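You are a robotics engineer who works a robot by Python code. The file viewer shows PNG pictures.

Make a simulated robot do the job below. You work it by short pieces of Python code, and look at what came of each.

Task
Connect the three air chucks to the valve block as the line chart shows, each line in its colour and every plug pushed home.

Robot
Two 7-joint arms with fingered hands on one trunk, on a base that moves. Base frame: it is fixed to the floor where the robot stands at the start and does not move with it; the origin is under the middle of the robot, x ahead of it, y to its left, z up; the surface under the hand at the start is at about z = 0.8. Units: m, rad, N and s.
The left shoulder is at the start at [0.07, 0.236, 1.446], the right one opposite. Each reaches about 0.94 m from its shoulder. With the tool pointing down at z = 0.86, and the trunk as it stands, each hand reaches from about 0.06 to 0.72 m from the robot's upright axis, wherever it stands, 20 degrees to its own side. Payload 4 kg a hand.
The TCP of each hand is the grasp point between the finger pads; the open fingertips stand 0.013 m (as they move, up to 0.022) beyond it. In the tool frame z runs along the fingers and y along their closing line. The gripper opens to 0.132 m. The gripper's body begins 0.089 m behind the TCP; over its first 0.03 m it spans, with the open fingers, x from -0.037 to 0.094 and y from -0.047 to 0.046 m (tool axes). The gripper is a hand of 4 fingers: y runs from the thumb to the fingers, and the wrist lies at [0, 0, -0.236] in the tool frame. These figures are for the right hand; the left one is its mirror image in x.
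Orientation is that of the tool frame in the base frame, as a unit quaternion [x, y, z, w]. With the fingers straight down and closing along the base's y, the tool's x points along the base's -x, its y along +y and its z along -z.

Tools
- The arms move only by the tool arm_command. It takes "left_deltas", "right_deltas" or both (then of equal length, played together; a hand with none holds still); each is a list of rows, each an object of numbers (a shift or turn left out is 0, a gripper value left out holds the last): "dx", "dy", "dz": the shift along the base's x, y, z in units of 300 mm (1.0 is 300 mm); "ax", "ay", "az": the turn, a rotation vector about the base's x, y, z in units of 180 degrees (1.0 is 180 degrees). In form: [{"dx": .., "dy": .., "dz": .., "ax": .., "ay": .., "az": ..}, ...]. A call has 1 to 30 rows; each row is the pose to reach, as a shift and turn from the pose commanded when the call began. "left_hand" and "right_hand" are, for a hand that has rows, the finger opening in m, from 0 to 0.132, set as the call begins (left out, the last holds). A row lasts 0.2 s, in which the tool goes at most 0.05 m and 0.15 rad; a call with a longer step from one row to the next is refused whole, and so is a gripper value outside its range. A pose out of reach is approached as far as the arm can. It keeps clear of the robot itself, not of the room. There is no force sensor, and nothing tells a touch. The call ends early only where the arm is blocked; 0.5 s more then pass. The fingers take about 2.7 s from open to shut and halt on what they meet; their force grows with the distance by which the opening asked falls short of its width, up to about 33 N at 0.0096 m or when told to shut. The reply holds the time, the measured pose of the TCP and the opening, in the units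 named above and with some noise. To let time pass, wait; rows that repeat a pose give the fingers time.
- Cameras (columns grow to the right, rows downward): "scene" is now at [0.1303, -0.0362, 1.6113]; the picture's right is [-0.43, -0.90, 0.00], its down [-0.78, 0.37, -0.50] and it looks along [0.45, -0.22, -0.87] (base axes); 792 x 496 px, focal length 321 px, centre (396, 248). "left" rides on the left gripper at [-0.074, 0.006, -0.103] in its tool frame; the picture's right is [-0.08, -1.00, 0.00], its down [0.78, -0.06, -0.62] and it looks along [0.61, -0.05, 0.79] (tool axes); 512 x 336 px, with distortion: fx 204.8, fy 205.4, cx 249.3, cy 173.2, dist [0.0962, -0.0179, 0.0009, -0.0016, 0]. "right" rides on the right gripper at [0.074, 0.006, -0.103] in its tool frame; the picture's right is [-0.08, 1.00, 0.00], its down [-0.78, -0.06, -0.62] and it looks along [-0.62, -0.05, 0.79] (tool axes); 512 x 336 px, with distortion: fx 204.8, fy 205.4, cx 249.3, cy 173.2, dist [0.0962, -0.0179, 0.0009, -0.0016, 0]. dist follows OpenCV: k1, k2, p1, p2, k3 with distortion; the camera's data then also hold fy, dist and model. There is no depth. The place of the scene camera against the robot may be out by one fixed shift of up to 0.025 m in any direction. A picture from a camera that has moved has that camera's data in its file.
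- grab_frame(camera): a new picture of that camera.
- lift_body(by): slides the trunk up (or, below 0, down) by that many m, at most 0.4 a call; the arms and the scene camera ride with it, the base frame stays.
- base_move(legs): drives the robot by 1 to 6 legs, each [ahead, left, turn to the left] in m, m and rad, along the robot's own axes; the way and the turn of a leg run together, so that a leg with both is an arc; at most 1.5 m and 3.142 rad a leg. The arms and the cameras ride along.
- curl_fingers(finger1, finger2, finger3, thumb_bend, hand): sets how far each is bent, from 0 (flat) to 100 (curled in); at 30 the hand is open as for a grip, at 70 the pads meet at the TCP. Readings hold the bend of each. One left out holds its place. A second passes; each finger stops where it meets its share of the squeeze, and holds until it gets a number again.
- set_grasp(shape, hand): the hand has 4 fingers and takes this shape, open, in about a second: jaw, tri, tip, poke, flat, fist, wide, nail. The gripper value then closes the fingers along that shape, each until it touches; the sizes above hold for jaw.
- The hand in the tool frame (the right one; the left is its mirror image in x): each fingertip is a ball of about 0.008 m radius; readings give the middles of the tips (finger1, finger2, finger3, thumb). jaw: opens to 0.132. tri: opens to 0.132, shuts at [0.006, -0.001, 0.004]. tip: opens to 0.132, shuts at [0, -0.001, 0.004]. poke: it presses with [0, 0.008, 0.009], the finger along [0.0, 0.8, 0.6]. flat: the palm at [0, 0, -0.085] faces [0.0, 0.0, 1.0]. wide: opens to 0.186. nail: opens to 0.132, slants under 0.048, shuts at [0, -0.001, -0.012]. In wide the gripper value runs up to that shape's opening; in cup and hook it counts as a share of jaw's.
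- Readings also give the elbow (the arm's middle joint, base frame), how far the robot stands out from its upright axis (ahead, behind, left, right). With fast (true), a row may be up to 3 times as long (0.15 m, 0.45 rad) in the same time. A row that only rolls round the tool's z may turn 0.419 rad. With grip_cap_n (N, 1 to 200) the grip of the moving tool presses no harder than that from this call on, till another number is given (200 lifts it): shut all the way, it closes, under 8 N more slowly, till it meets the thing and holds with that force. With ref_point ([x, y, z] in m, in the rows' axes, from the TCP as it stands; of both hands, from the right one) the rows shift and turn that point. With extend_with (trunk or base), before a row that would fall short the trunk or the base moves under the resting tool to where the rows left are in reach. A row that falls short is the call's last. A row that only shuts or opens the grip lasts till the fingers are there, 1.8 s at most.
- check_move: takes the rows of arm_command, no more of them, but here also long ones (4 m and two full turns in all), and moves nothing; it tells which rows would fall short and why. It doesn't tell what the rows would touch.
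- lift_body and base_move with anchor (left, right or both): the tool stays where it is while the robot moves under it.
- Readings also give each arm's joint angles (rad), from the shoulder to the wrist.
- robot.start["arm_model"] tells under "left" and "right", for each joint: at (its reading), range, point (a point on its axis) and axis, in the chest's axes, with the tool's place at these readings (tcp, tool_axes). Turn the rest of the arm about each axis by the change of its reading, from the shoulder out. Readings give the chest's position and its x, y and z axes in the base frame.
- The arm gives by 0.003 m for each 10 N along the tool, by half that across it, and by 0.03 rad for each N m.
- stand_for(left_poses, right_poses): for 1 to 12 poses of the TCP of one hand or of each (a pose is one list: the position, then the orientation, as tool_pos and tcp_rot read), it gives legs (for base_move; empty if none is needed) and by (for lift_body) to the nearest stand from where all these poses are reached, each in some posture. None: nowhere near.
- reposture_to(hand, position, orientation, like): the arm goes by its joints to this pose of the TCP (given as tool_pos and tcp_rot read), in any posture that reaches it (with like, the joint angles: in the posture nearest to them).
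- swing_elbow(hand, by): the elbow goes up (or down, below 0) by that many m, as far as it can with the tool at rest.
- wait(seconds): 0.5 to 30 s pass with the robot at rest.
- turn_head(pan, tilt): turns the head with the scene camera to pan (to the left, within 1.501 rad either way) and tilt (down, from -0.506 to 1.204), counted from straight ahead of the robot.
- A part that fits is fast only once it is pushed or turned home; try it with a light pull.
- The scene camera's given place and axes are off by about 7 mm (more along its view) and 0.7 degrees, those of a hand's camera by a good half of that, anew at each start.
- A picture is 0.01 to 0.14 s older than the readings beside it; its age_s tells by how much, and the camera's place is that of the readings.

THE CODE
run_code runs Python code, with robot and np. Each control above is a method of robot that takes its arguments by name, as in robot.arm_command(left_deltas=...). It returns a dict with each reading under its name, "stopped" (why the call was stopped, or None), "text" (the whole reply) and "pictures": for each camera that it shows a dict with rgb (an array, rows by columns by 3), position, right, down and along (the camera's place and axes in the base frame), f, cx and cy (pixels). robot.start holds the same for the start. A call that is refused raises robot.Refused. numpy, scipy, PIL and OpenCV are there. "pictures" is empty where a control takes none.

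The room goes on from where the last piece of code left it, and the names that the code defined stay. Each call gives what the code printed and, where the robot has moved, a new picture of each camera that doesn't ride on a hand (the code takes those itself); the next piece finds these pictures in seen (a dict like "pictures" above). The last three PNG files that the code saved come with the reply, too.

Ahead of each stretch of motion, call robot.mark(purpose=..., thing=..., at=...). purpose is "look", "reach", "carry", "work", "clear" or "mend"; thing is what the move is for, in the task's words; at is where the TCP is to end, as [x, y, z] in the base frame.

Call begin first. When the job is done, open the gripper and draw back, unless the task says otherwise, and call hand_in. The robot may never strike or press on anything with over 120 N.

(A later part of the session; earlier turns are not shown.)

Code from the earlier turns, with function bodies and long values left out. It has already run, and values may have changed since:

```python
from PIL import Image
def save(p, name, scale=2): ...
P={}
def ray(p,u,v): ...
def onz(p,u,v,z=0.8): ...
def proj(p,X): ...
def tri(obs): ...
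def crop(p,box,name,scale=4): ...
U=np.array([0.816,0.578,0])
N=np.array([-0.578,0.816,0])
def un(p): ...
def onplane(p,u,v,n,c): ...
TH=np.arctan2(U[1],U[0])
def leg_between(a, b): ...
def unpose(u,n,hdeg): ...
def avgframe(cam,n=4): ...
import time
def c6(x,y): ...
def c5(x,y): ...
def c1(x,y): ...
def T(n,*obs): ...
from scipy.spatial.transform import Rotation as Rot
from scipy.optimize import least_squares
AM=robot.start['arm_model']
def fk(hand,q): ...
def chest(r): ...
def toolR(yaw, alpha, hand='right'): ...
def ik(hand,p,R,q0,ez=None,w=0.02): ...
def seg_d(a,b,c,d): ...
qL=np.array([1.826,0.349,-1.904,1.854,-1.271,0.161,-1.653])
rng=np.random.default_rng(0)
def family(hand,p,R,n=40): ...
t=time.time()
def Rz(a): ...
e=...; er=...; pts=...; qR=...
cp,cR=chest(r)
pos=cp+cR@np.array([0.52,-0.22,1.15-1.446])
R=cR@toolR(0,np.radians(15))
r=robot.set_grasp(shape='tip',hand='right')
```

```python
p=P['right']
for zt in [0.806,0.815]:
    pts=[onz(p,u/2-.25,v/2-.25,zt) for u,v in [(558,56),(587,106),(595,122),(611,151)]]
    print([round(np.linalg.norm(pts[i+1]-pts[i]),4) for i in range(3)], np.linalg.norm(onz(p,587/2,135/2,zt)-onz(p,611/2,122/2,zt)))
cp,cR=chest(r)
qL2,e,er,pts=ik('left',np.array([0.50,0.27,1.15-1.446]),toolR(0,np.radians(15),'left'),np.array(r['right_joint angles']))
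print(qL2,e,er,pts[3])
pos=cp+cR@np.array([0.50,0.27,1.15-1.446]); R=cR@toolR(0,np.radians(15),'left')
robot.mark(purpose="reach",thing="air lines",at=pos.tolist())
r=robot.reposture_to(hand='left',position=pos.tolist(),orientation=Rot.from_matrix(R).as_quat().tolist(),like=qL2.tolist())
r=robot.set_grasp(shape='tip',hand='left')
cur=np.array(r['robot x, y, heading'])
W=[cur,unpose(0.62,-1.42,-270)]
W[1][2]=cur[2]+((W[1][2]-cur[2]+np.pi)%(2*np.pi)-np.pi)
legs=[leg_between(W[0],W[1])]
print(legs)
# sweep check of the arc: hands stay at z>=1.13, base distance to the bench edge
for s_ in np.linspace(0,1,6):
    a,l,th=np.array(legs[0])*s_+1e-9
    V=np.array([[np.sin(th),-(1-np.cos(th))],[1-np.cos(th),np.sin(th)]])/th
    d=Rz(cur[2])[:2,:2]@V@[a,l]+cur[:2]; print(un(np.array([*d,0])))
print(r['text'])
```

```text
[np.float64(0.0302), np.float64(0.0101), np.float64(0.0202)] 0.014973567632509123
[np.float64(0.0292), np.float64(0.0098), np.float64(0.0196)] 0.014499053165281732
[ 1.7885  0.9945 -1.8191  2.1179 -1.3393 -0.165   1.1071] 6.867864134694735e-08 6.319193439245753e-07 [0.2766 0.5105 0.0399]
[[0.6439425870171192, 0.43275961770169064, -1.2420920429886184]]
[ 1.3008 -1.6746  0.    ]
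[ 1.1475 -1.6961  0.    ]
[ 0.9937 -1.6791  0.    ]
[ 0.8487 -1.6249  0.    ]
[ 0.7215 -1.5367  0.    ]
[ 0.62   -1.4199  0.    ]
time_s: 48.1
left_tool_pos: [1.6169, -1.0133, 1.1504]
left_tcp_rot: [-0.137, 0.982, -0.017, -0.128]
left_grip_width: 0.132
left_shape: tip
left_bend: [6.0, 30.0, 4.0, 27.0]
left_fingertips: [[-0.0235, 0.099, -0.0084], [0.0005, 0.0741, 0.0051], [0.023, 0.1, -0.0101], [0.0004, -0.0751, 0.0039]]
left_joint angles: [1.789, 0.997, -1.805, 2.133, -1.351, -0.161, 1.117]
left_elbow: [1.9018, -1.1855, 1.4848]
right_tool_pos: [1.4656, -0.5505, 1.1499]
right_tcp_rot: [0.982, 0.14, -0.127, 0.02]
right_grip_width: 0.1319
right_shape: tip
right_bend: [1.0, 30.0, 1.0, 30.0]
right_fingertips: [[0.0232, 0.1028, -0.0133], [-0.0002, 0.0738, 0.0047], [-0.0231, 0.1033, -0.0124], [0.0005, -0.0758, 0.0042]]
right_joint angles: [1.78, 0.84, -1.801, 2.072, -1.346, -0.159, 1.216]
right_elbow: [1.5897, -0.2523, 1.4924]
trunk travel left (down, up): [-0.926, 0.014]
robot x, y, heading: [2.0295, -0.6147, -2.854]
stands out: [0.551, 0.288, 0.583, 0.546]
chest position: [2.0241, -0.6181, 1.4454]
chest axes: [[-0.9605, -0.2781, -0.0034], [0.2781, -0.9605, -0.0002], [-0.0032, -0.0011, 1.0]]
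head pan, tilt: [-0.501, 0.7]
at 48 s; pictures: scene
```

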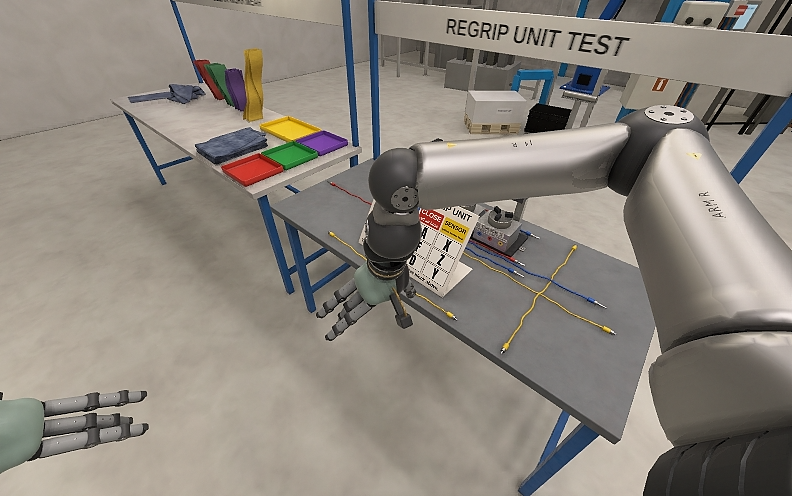

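```python
W=[cur,unpose(0.62,-1.35,-270)]
W[1][2]=cur[2]+((W[1][2]-cur[2]+np.pi)%(2*np.pi)-np.pi)
robot.mark(purpose="reach",thing="air lines and valve block",at=(0.84*U-0.83*N+[0,0,1.15]).tolist())
r=robot.base_move(legs=[leg_between(W[0],W[1])])
print(r['text'].split('trunk travel')[1])
r=robot.turn_head(pan=0,tilt=0.9)
P['s7']=avgframe('scene',4); P['r7']=avgframe('right',4); P['l7']=avgframe('left',4)
def hsave(p,name,scale=2,box=None):
    im=Image.fromarray(p['rgb'])
    if box: im=im.crop(box)
    im=im.resize((im.width*scale, im.height*scale), Image.BICUBIC).rotate(180); im.save(name)
save(P['s7'],'scene.png',2); hsave(P['r7'],'r.png'); hsave(P['l7'],'l.png')
```

```text
left (down, up): [-0.925, 0.015]
robot x, y, heading: [1.2803, -0.748, 2.194]
stands out: [0.55, 0.288, 0.583, 0.547]
chest position: [1.2786, -0.7448, 1.445]
chest axes: [[-0.5821, 0.8131, -0.0024], [-0.8131, -0.5821, 0.0001], [-0.0013, 0.002, 1.0]]
head pan, tilt: [-0.501, 0.7]
cut short: leg 1
at 54 s; pictures: scene, scene.png, r.png, l.png
```

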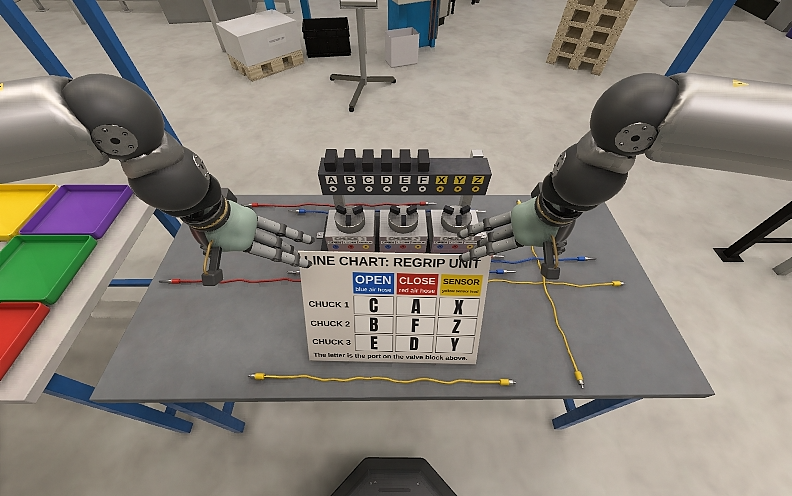

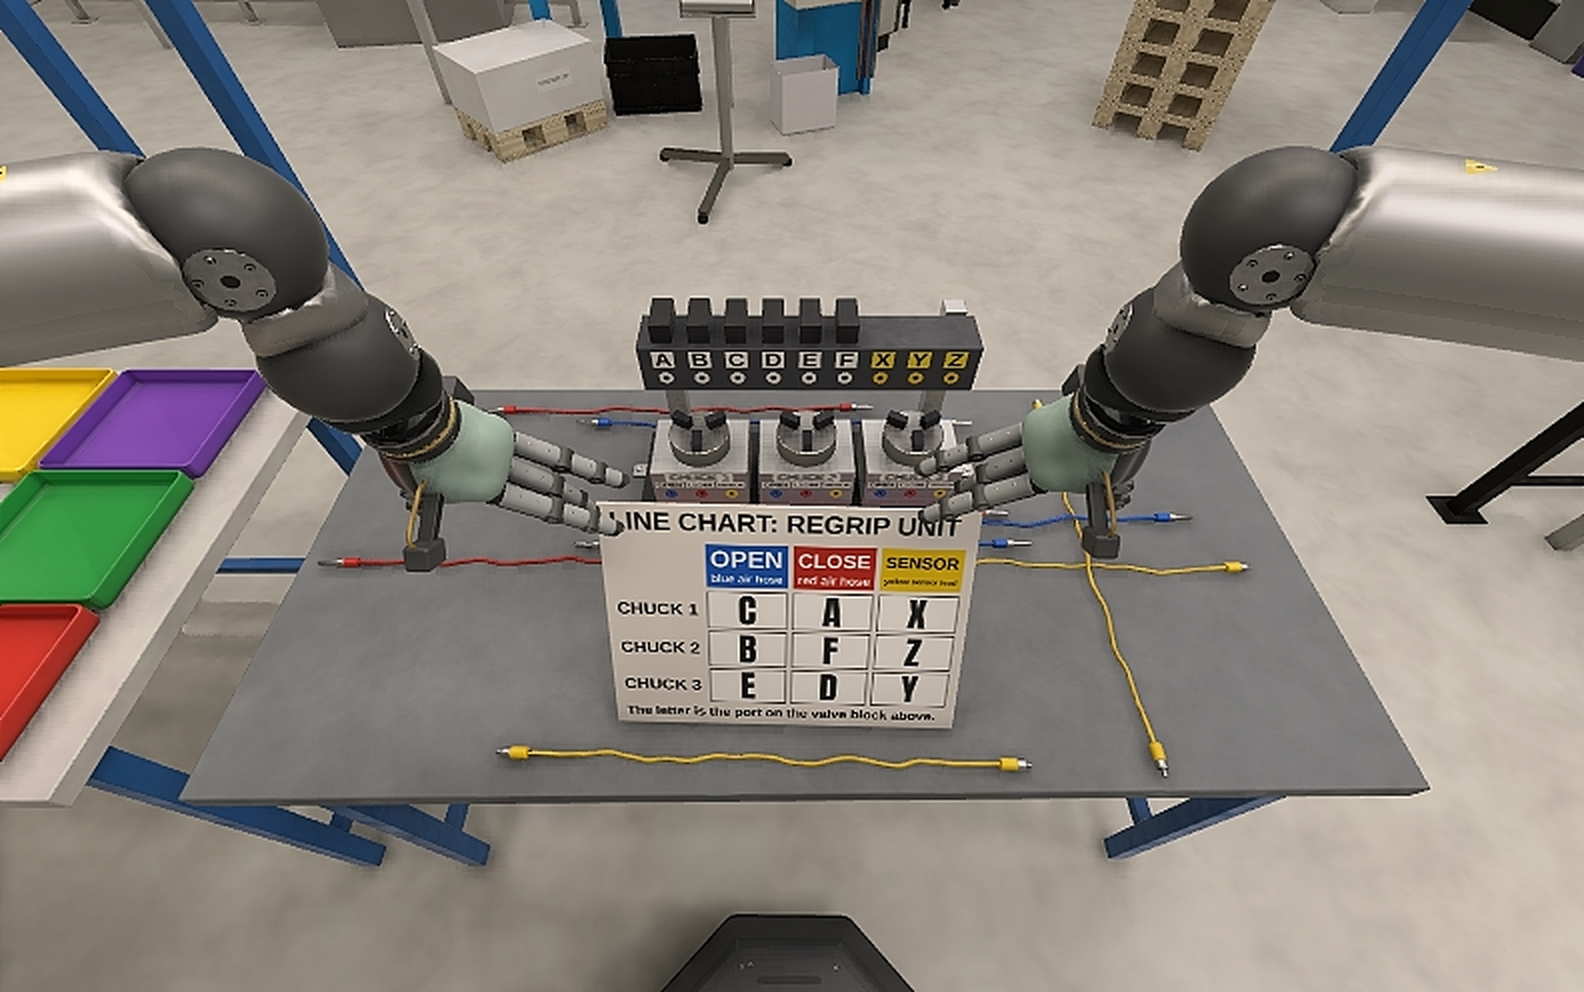

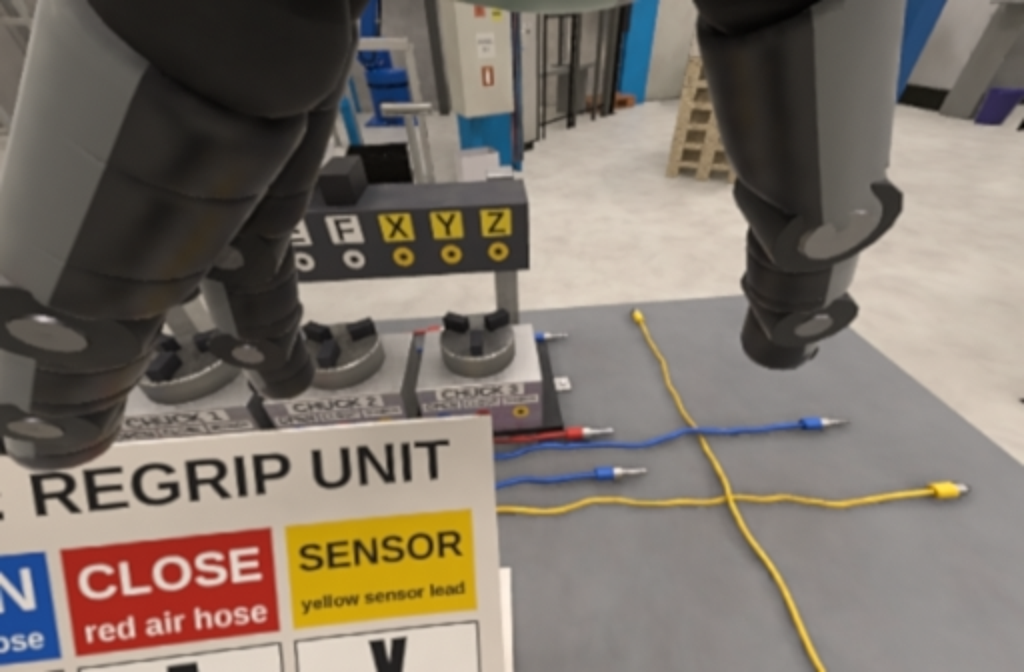

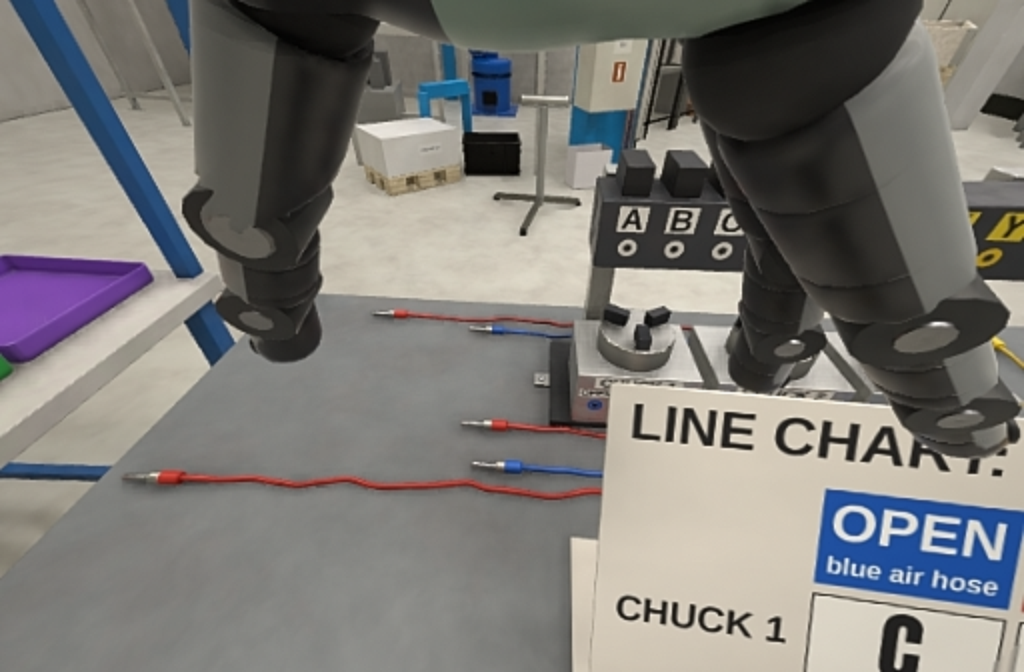

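```python
from PIL import ImageDraw
def zoom(p,box,scale=8,step=10,marks=None,flip=False,gamma=1.0):
    x0,y0,x1,y1=box
    a=p['rgb'].astype(float)
    if gamma!=1: a=255*(a/255)**gamma
    im=Image.fromarray(a.astype(np.uint8)).crop(box).resize(((x1-x0)*scale,(y1-y0)*scale),Image.BICUBIC)
    if flip: im=im.rotate(180)
    d=ImageDraw.Draw(im)
    def tr(u,v):
        X,Y=(u-x0+.5)*scale,(v-y0+.5)*scale
        return (im.width-X,im.height-Y) if flip else (X,Y)
    for u in range(-(-x0//step)*step,x1,step):
        X=tr(u,0)[0]; d.line([X,0,X,6],fill=(0,255,0)); d.text((X+2,6),str(u),fill=(0,255,0))
    for v in range(-(-y0//step)*step,y1,step):
        Y=tr(0,v)[1]; d.line([0,Y,6,Y],fill=(0,255,0)); d.text((8,Y-5),str(v),fill=(0,255,0))
    if marks is not None:
        for u,v in marks:
            X,Y=tr(u,v); d.ellipse([X-1.5,Y-1.5,X+1.5,Y+1.5],fill=(0,255,0))
    return im
zoom(P['s7'],(300,140,510,280),7).save('a.png')
zoom(P['r7'],(180,80,460,260),5,flip=True).save('b.png')
zoom(P['l7'],(0,80,300,260),5,flip=True).save('c.png')
```

```text
at 54 s; pictures: a.png, b.png, c.png
```

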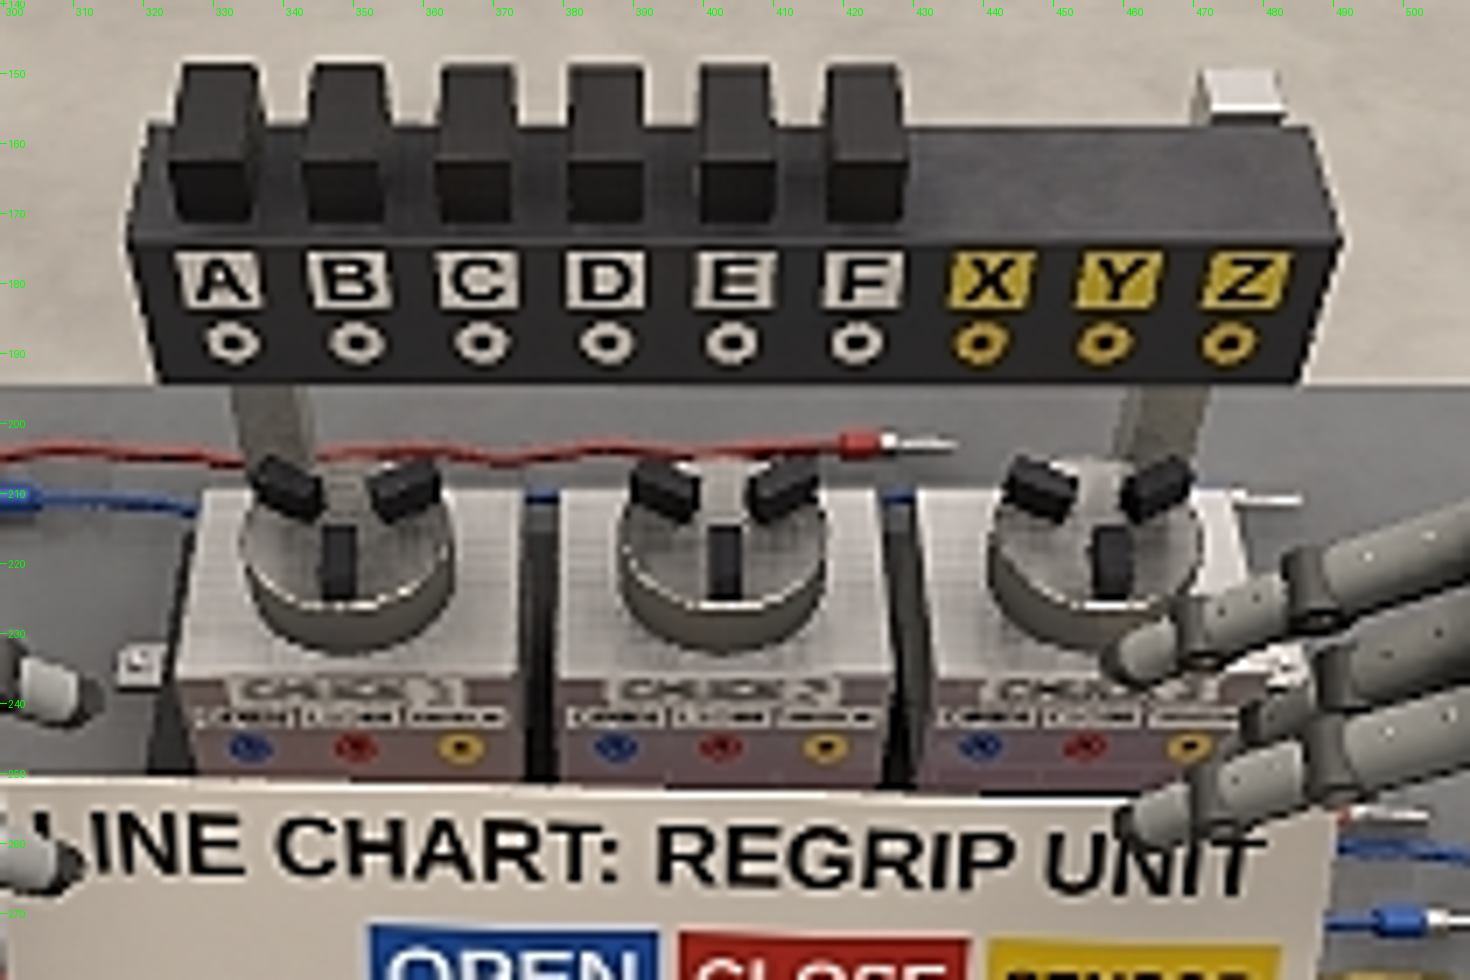

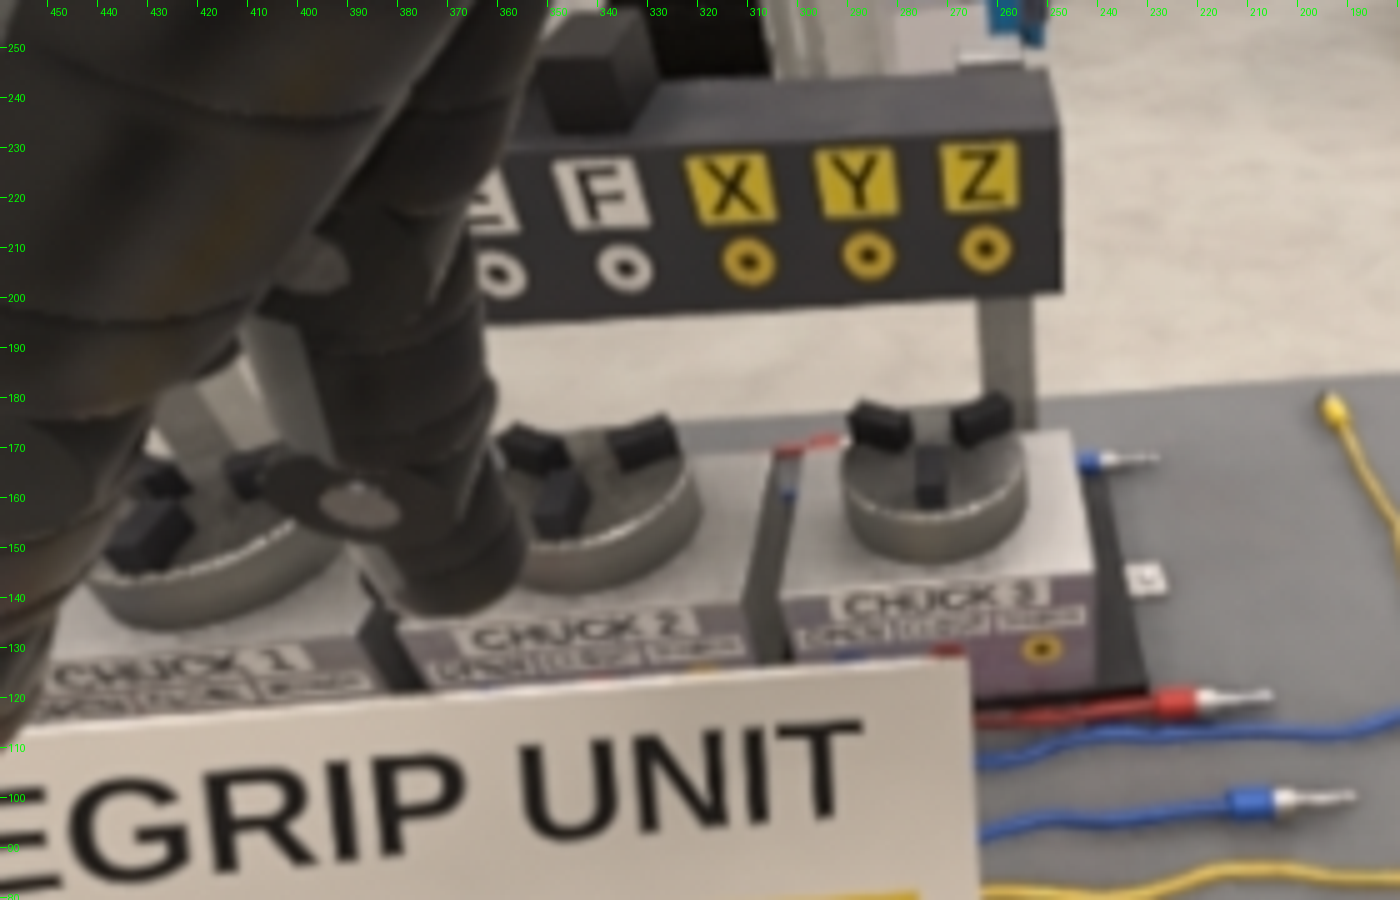

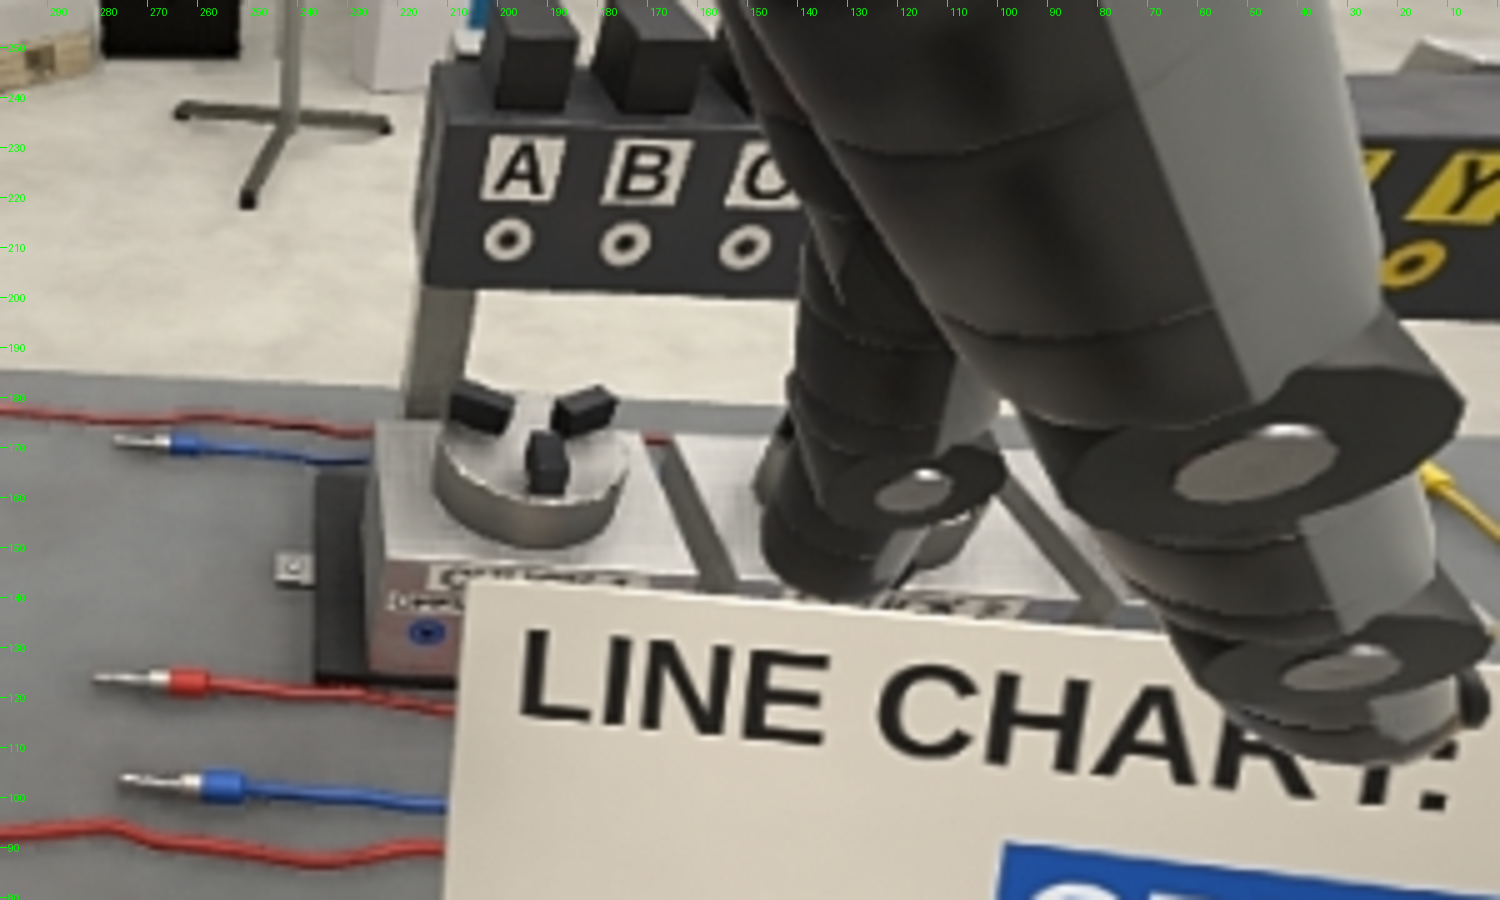

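```python
def Z(key,box,scale,flip):
    x0,y0,x1,y1=box
    def f(X,Y): return (key,x1-X/scale-.5,y1-Y/scale-.5) if flip else (key,x0+X/scale-.5,y0+Y/scale-.5)
    return f
za=Z('s7',(300,140,510,280),7,False); zb=Z('r7',(180,80,460,260),5,True); zc=Z('l7',(0,80,300,260),5,True)
z6=Z('s6',(350,130,560,310),7,False); z5=Z('s5',(440,120,760,330),5,False); z1=Z('scene',(150,30,450,290),5,False)
f7=Z('s7',(0,0,792,496),2,False); f6=Z('s6',(0,0,792,496),2,False); fr7=Z('r7',(0,0,512,336),2,True); fl7=Z('l7',(0,0,512,336),2,True)
fr0=Z('right',(0,0,512,336),2,False); fl0=Z('left',(0,0,512,336),2,False); f0=Z('scene',(0,0,792,496),2,False)
OBS=[]
def add(n,*o):
    for k in o: OBS.append((n,)+k)
UP='ABCDEFXYZ'; LOW=['1b','1r','1y','2b','2r','2y','3b','3r','3y']
for n,x in zip(UP,[232,357,482,607,732,856,981,1105,1229]): add(n,za(x,343))
for n,x in zip(LOW,[250,355,460,615,720,825,980,1085,1190]): add(n,za(x,747))
for n,x,y in [('A',552,227),('B',620,252),('C',688,278),('D',758,305),('E',832,333),('F',908,361),('X',987,393),('Y',1068,425),('Z',1153,457),('3b',903,726),('3r',975,761),('3y',1049,797)]: add(n,z6(x,y))
for n,x,y in [('E',499,274),('F',626,268),('X',749,261),('Y',868,255),('Z',985,248),('3y',1042,649)]: add(n,zb(x,y))
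for n,x,y in [('A',508,240),('B',625,243),('C',745,247),('Y',1411,264),('1b',427,632)]: add(n,zc(x,y))
add('barTL',za(128,243),zc(446,124),z6(520,130),z1(1080,588)); add('barTR',za(1343,241),zb(1059,127),z6(1243,397),z1(333,290))
add('barBL',za(160,384),zc(427,288)); add('barBR',za(1300,384),zb(1063,292))
add('blk1TL',za(178,680),zc(385,560),z1(1160,795))
add('chartTL',f7(597,501),zc(468,581),z6(233,288)); add('chartTR',za(1335,800),zb(968,658),z6(905,610),z5(553,211))
add('chartBR',f7(952,728),z6(648,1172),z5(348,397)); add('chartBL',f7(618,720),z6(58,792))
add('pR1R',za(859,444),z5(978,708),z1(530,945)); add('pR1L',f7(508,410),fl7(401,314),z5(1352,487),z6(320,295))
add('pB1L',zc(183,444),z5(1218,520),z1(1180,1202),fr0(604,136),fl0(753,168),f7(604,423)); add('pB1R',zb(1088,461),z6(1245,725),z5(790,755))
add('pR2R',zb(1177,702),z5(558,612),z6(1135,905)); add('pR2L',zc(188,682),fr0(417,330),z1(1303,932))
add('pB2R',zb(1250,802),za(1400,920),z5(478,587),z6(1128,983)); add('pB2L',zc(223,786),fr0(394,380))
add('pB3R',fr7(811,424),f7(1162,517),f6(1181,602),z5(285,725)); add('pY1R',fr7(944,490),f7(1233,568),f6(1212,659),z5(131,686))
add('pR3L',fl7(171,478),f7(352,563),f0(1060,482))
add('pY2B',zb(1333,410),zc(1435,481),z5(672,872),f6(1147,496)); add('pY2F',f7(1158,752),f6(1009,692),z5(120,442))
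add('pY3L',f7(519,752),f6(664,469)); add('pY3R',f7(1010,764),f6(900,631),z5(265,385))
add('tFL',f7(183,798),f6(541,413)); add('tFR',f7(1429,789),f6(1240,879))
CAM={'scene':'scene','s5':'scene','s6':'scene','s7':'scene','right':'right','r7':'right','left':'left','l7':'left'}
STAND={'scene':0,'right':0,'left':0,'s5':1,'s6':2,'s7':3,'r7':3,'l7':3}
def corr(p,dc,ds=None):
    q=dict(p); R=np.stack([p['right'],p['down'],p['along']],1)
    u_,_,vt=np.linalg.svd(R); R=u_@vt
    pos=p['position']+R@dc[:3]; R=R@Rot.from_rotvec(dc[3:6]).as_matrix()
    if ds is not None:
        c=np.array([pos[0],pos[1],0]); R=Rz(ds[2])@R; pos=pos+[ds[0],ds[1],0]
    q['position']=pos; q['right'],q['down'],q['along']=R.T; return q
def fixpts(f):
    th,u0,nu,zu,sp,nl,zl,cp_,pp=f; U_=np.array([np.cos(th),np.sin(th),0]);N_=np.array([-np.sin(th),np.cos(th),0]); o={}
    for i,n in enumerate(UP): o[n]=U_*(u0+(i-4)*sp)+N_*nu+[0,0,zu]
    for i,n in enumerate(LOW): o[n]=U_*(u0+(i//3-1)*cp_+(i%3-1)*pp)+N_*nl+[0,0,zl]
    return o
free=sorted({o[0] for o in OBS}-set(UP)-set(LOW))
X0={n:tri([(P[o[1]],o[2],o[3]) for o in OBS if o[0]==n])[0] for n in free}
def unpack(x):
    return dict(scene=x[0:6],right=x[6:12],left=x[12:18]),x[18:27],x[27:36].reshape(3,3),x[36],x[37:].reshape(-1,3)
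def res(x):
    dc,f,ds,zp,X=unpack(x); pts=fixpts(f); pts.update(zip(free,X))
    C={k:corr(P[k],dc[CAM[k]],ds[STAND[k]] if STAND[k]<3 else None) for k in CAM}
    e=[(proj(C[k],pts[n])[0]-[u,v])/(0.3 if n in UP or n in LOW else 0.6) for n,k,u,v in OBS]
    e=list(np.ravel(e))
    e+=list(dc['scene']/([.015]*3+[.012]*3))+list(dc['right']/([.003]*3+[.005]*3))+list(dc['left']/([.003]*3+[.005]*3))+list(ds.ravel()/0.004)
    e+=[(pts[n][2]-zp)/0.001 for n in free if n[0]=='p']+[(pts[n][2]-zp+0.007)/0.001 for n in free if n[0]=='t']
    return np.array(e)
x0=np.concatenate([np.zeros(18),[TH,0.63,-0.55,1.05,0.047,-0.6,0.85,0.15,0.045],np.zeros(9),[0.81],np.ravel([X0[n] for n in free])])
s=least_squares(res,x0,loss='soft_l1',x_scale=0.01)
dc,f,ds,zp,X=unpack(s.x); print(dc,f,ds,zp,sep='\n')
cov=np.linalg.inv(s.jac.T@s.jac); print(np.sqrt(np.diag(cov))[:37])
e=res(s.x)[:2*len(OBS)].reshape(-1,2); print('rms',e.std(),[(o[0],o[1],np.round(x,1)) for o,x in zip(OBS,e) if np.abs(x).max()>2])
TH=f[0];U=np.array([np.cos(TH),np.sin(TH),0]);N=np.array([-np.sin(TH),np.cos(TH),0])
for n,x in zip(free,X): print(n,un(x))
PT=dict(zip(free,X)); PORT=fixpts(f); DC={k:v.copy() for k,v in dc.items()}; FIX=f.copy()
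```

```text
{'scene': array([-0.0058,  0.0001, -0.0048, -0.0141,  0.0069, -0.011 ]), 'right': array([-0.0009,  0.0011, -0.0033,  0.0033, -0.0038, -0.0027]), 'left': array([-0.0031, -0.0015, -0.0107,  0.0019,  0.0023, -0.0007])}
[ 0.6372  0.6161 -0.5596  1.0354  0.0481 -0.6101  0.8453  0.1604  0.0462]
[[ 0.0013  0.002  -0.0222]
 [-0.0049  0.0031 -0.0045]
 [-0.0017  0.0028 -0.0006]]
0.8072263808121506
[0.0026 0.0022 0.0045 0.0016 0.0026 0.0024 0.0019 0.0024 0.0029 0.0037
 0.0035 0.0024 0.0021 0.0024 0.0031 0.0036 0.0028 0.0021 0.0034 0.0027
 0.0028 0.0033 0.0002 0.0028 0.0036 0.0007 0.0004 0.0024 0.0027 0.0049
 0.0049 0.0043 0.003  0.002  0.0019 0.0017 0.0034]
rms 1.3057681985031262 [('barTL', 'l7', array([-3.7,  1. ])), ('barTR', 's7', array([0.4, 2.4])), ('barTR', 's6', array([-3.2, -1.1])), ('pR1R', 'scene', array([-0.2,  8.8])), ('pB1L', 'scene', array([ 3.7, 10.4])), ('pB1L', 'right', array([0.5, 2.8])), ('pB1L', 's7', array([-0.6, -2.2])), ('pR2L', 'right', array([2.2, 6.5])), ('pR2L', 'scene', array([3.7, 4. ])), ('pB2L', 'l7', array([4.8, 0.4])), ('pR3L', 'scene', array([ 2.3, -0.1]))]
barBL [ 0.3927 -0.559   1.0114]
barBR [ 0.8404 -0.5605  1.0141]
barTL [ 0.3942 -0.5649  1.0874]
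barTR [ 0.8387 -0.569   1.0889]
blk1TL [ 0.3861 -0.6135  0.8967]
chartBL [ 0.37   -0.9403  0.7999]
chartBR [ 0.7949 -0.9526  0.8034]
chartTL [ 0.3773 -0.7915  1.0645]
chartTR [ 0.797  -0.8004  1.0644]
pB1L [ 0.2645 -0.4166  0.8057]
pB1R [ 0.8669 -0.4227  0.8072]
pB2L [ 0.306  -0.6769  0.8065]
pB2R [ 0.9124 -0.6763  0.807 ]
pB3R [ 1.1796 -0.6298  0.8074]
pR1L [ 0.0924 -0.3894  0.8069]
pR1R [ 0.6935 -0.385   0.8076]
pR2L [ 0.2871 -0.6195  0.8072]
pR2R [ 0.8885 -0.619   0.8077]
pR3L [-0.0552 -0.7097  0.8074]
pY1R [ 1.253  -0.7213  0.8076]
pY2B [ 1.0437 -0.3906  0.8074]
pY2F [ 1.0438 -0.9872  0.8078]
pY3L [ 0.2567 -0.981   0.8073]
pY3R [ 0.8577 -0.9996  0.8074]
tFL [-0.1272 -1.0289  0.8002]
tFR [ 1.3679 -1.0296  0.7999]
at 54 s; pictures: none, as the robot has not moved
```

```python
robot.mark(purpose="reach",thing="air hose plug",at=r['right_tool_pos'])
r=robot.arm_command(right_deltas=[{}],right_hand=0.03)
print(r['right_bend'],r['right_fingertips'],r['right_grip_width'])
r=robot.curl_fingers(finger3=100,hand='right')
print(r['time_s'],r['right_bend'],r['right_fingertips'],r['right_grip_width'],r['right_shape'])
P['s8']=avgframe('scene',3); P['r8']=avgframe('right',3)
zoom(P['s8'],(450,150,620,300),8,gamma=0.7).save('a.png'); hsave(P['r8'],'r.png')
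```

```text
[3.0, 61.0, 3.0, 61.0] [[0.0219, 0.0988, -0.0085], [-0.0009, 0.0226, 0.0048], [-0.0235, 0.0991, -0.0089], [0.0002, -0.025, 0.004]] 0.0291
59.1 [3.0, 61.0, 42.0, 61.0] [[0.0237, 0.1001, -0.0088], [-0.0009, 0.0226, 0.0048], [-0.023, 0.0488, 0.0148], [0.0002, -0.025, 0.004]] 0.1124 fingers
at 59 s; pictures: scene, a.png, r.png
```

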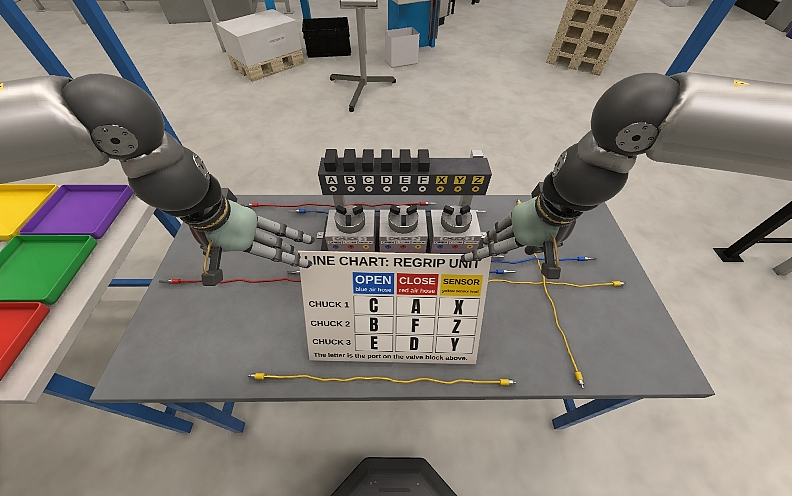

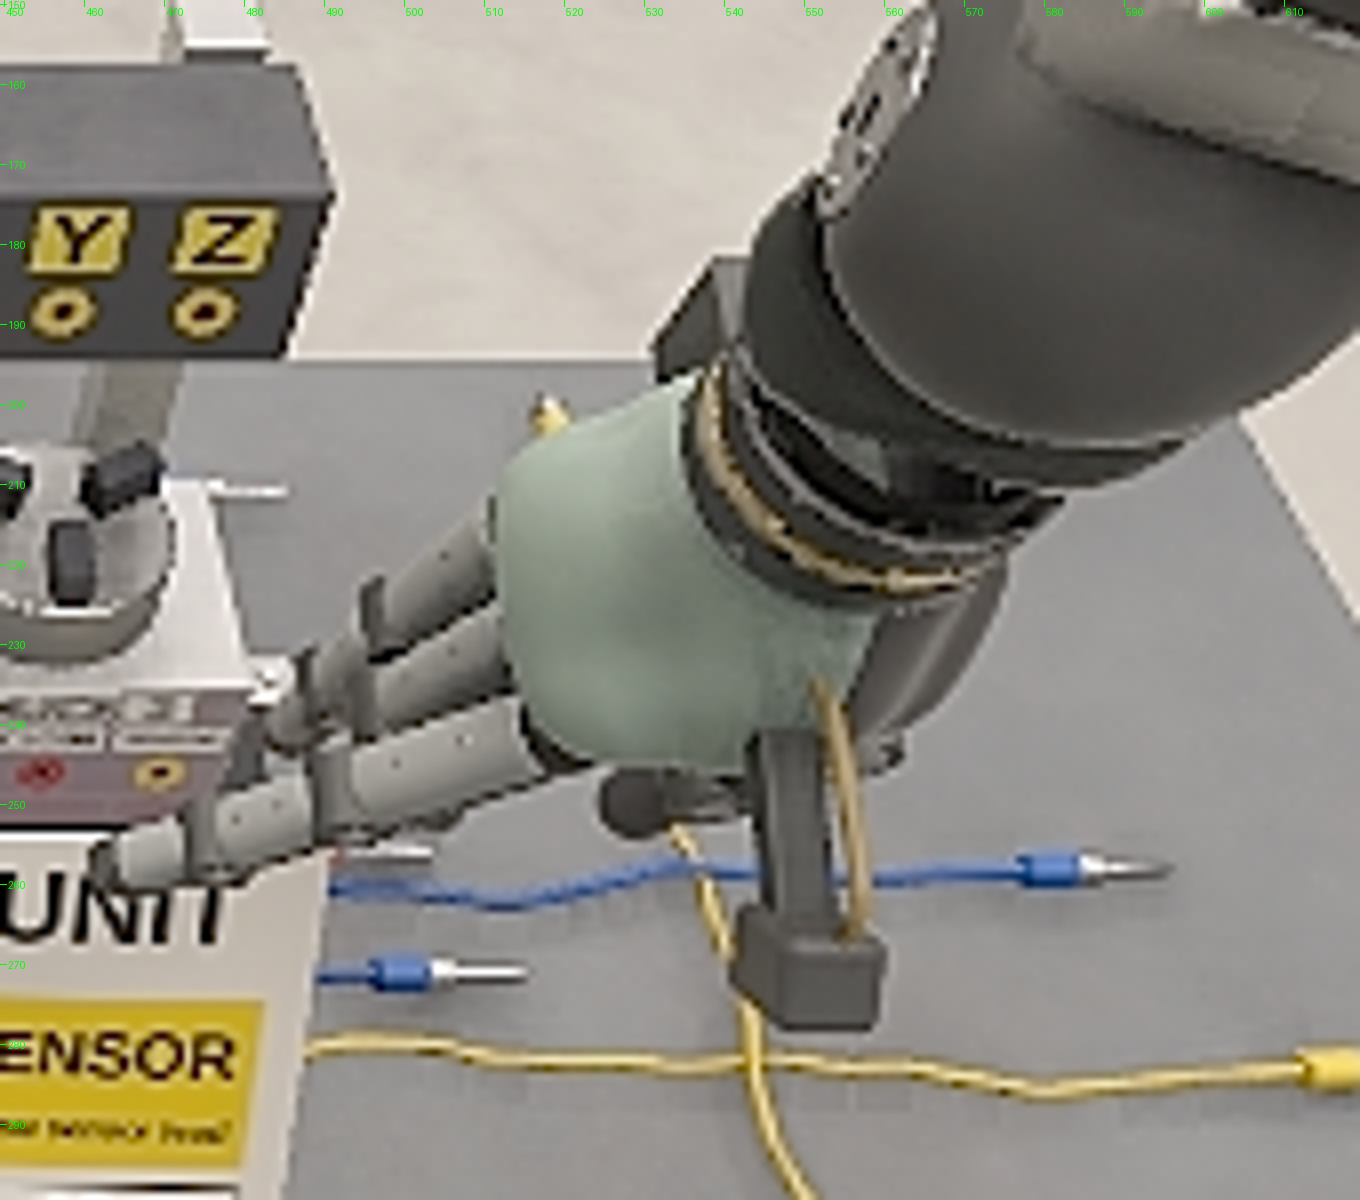

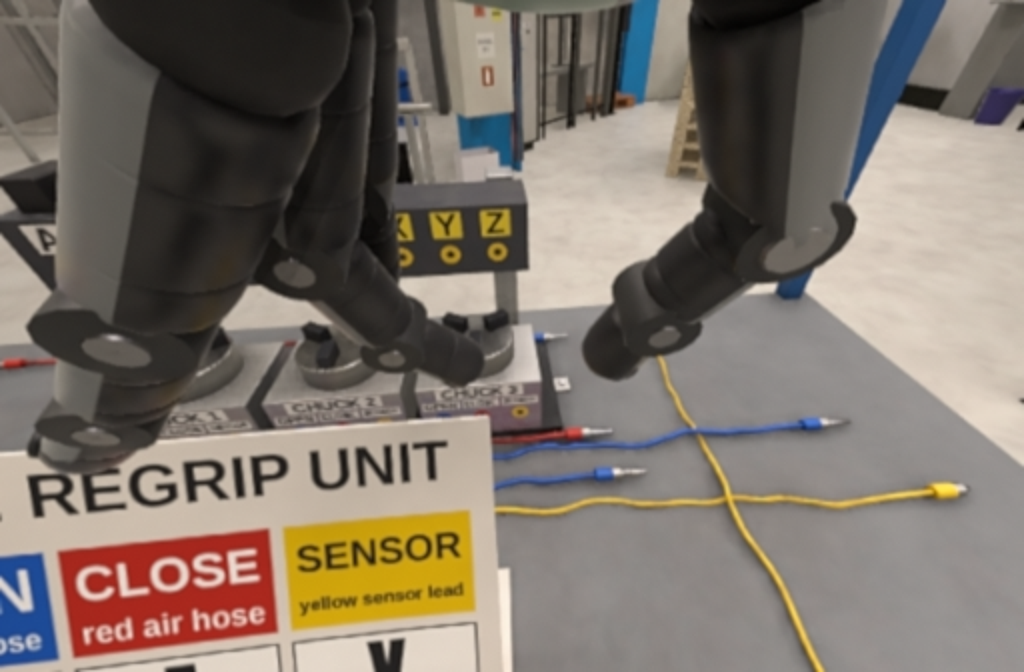

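```python
rr=robot.grab_frame(camera='right'); print(rr['text'])
def pose(r,h): return np.array(r[h+'_tool_pos']),Rot.from_quat(r[h+'_tcp_rot']).as_matrix()
def camtool(h):
    s=1 if h=='right' else -1
    return dict(position=np.array([0.074*s,0.006,-0.103]),right=np.array([-0.08,1*s,0]),down=np.array([-0.78*s,-0.06,-0.62]),along=np.array([-0.617*s,-0.047,0.787]),f=204.8,fy=205.4,cx=249.3,cy=173.2,dist=np.array([0.0962,-0.0179,0.0009,-0.0016,0]))
def intool(p,pos,R):
    q=dict(p); q['position']=R.T@(p['position']-pos)
    for k in ['right','down','along']: q[k]=R.T@p[k]
    return q
ct=intool(P['r8'],*pose(r,'right')); print({k:ct[k] for k in ['position','right','down','along']})
for n,X,Y,x in [('th tip',611,345,0),('th dist',672,335,0.01),('th mid',805,248,0.011),('f2 tip',455,358,0),('f2 dist',392,358,0.01),('f2 mid',292,272,0.011),('f1 dist',82,437,0.033),('f1 mid',118,352,0.034)]:
    print(n,onplane(ct,512-X/2-.5,336-Y/2-.5,np.array([1,0,0.]),x))
# box on far side of hand, in left tool frame
pl=lambda pos,q:(np.array(pos),Rot.from_quat(q).as_matrix())
a=intool(corr(P['scene'],DC['scene']),*pose(robot.start,'left'))
b=intool(corr(P['s7'],DC['scene']),*pose(r,'left'))
zoom(P['scene'],(180,170,280,250),10,gamma=0.6).save('a.png'); zoom(P['s7'],(180,170,280,290),8,gamma=0.6).save('b.png')
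for x in [0.04,0.05,0.06]: print(x,onplane(a,229,226,np.array([1,0,0.]),x),onplane(a,220,204,np.array([1,0,0.]),x),onplane(b,229,189,np.array([1,0,0.]),x))
hsave(rr['pictures']['right'],'r.png')
```

```text
taken
{'position': array([ 0.073 ,  0.0052, -0.103 ]), 'right': array([-0.0769,  0.997 , -0.0002]), 'down': array([-0.7854, -0.0607, -0.6161]), 'along': array([-0.6144, -0.0472,  0.7877])}
th tip [ 0.     -0.0279  0.0038]
th dist [ 0.01   -0.0392 -0.0138]
th mid [ 0.011  -0.0575 -0.0433]
f2 tip [0.     0.0216 0.0055]
f2 dist [ 0.01    0.0356 -0.0114]
f2 mid [ 0.011   0.046  -0.0446]
f1 dist [ 0.033   0.0841 -0.0261]
f1 mid [ 0.034   0.0595 -0.0523]
0.04 [ 0.04    0.0067 -0.1165] [ 0.04   -0.0016 -0.1613] [ 0.04    0.0148 -0.1416]
0.05 [ 0.05    0.0035 -0.1284] [ 0.05   -0.0045 -0.1718] [ 0.05    0.0053 -0.126 ]
0.06 [ 0.06    0.0003 -0.1403] [ 0.06   -0.0075 -0.1822] [ 0.06   -0.0042 -0.1103]
at 59 s; pictures: a.png, b.png, r.png
```

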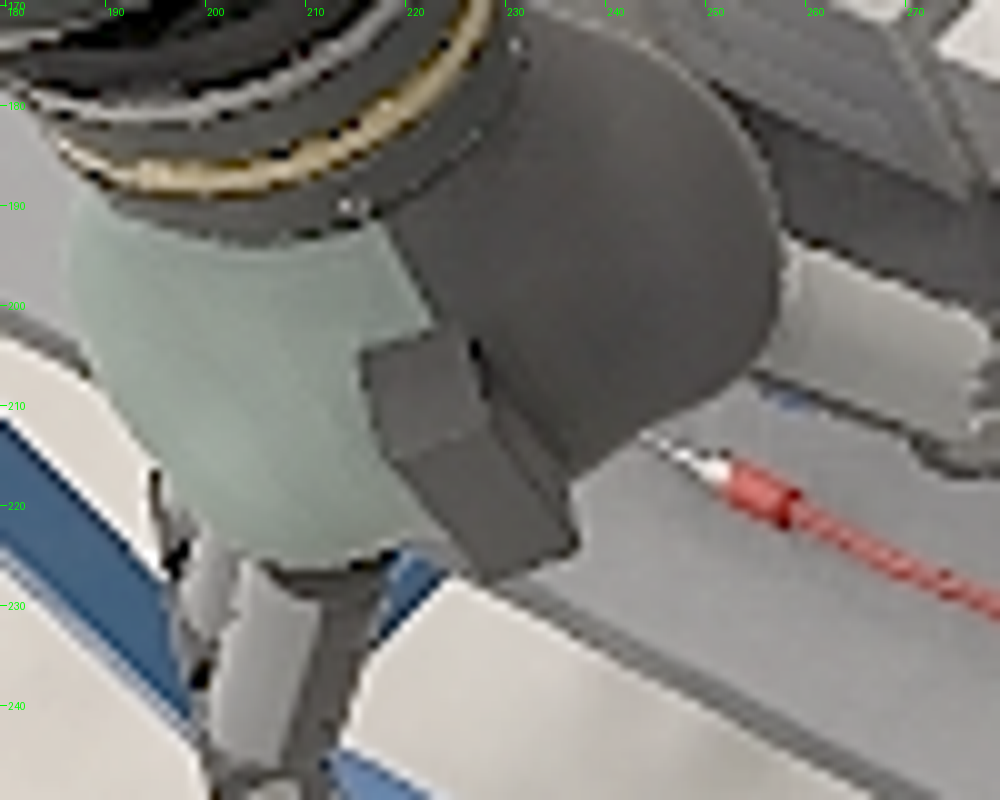

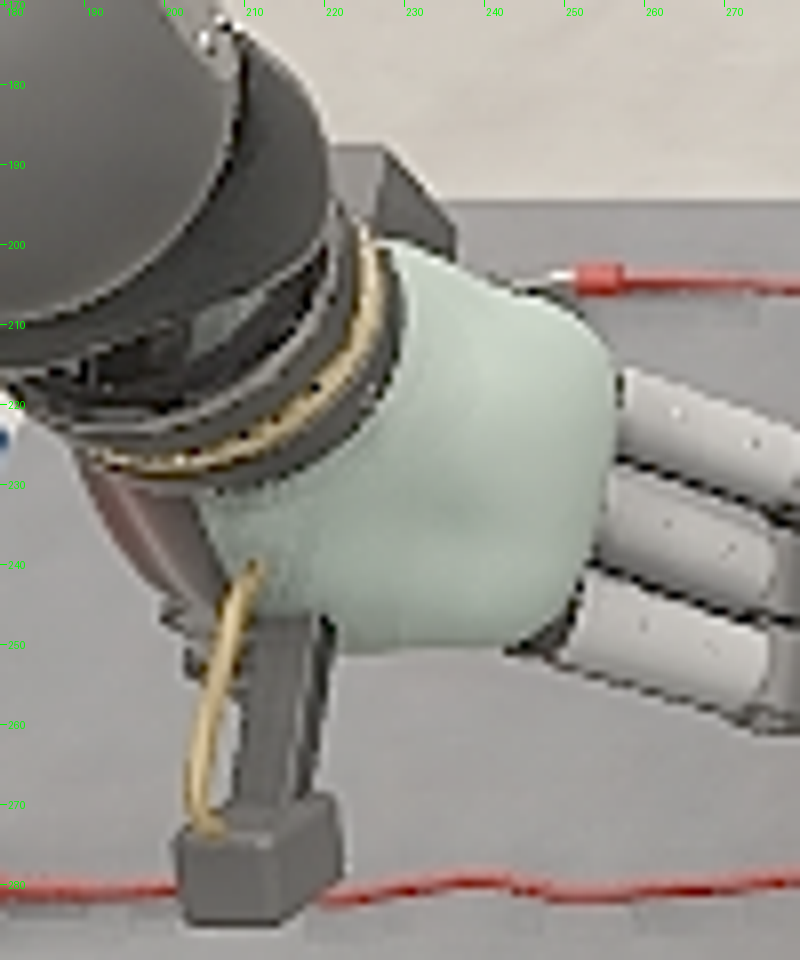

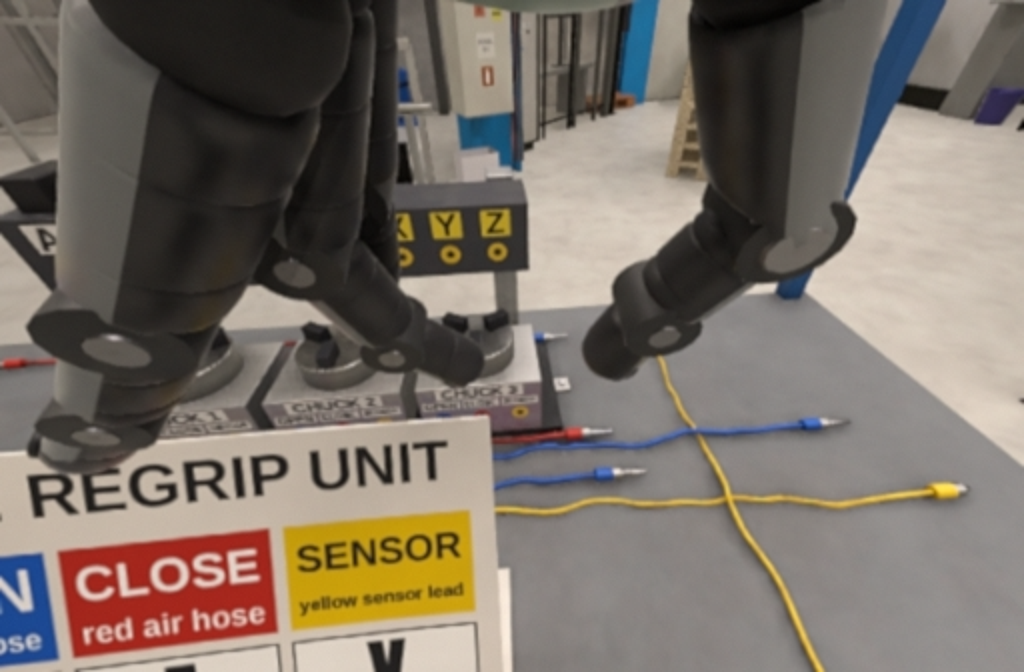

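```python
r=robot.wait(seconds=1.0)
print(r['time_s'],r['right_bend'],r['right_fingertips'],r['right_grip_width'],r['right_shape'])
hsave(avgframe('right',2),'r.png')
```

```text
60.1 [3.0, 61.0, 69.0, 61.0] [[0.0237, 0.1001, -0.0088], [-0.0009, 0.0226, 0.0048], [-0.0227, 0.0054, 0.0102], [0.0002, -0.025, 0.004]] 0.1125 fingers
at 60 s; pictures: scene, r.png
```

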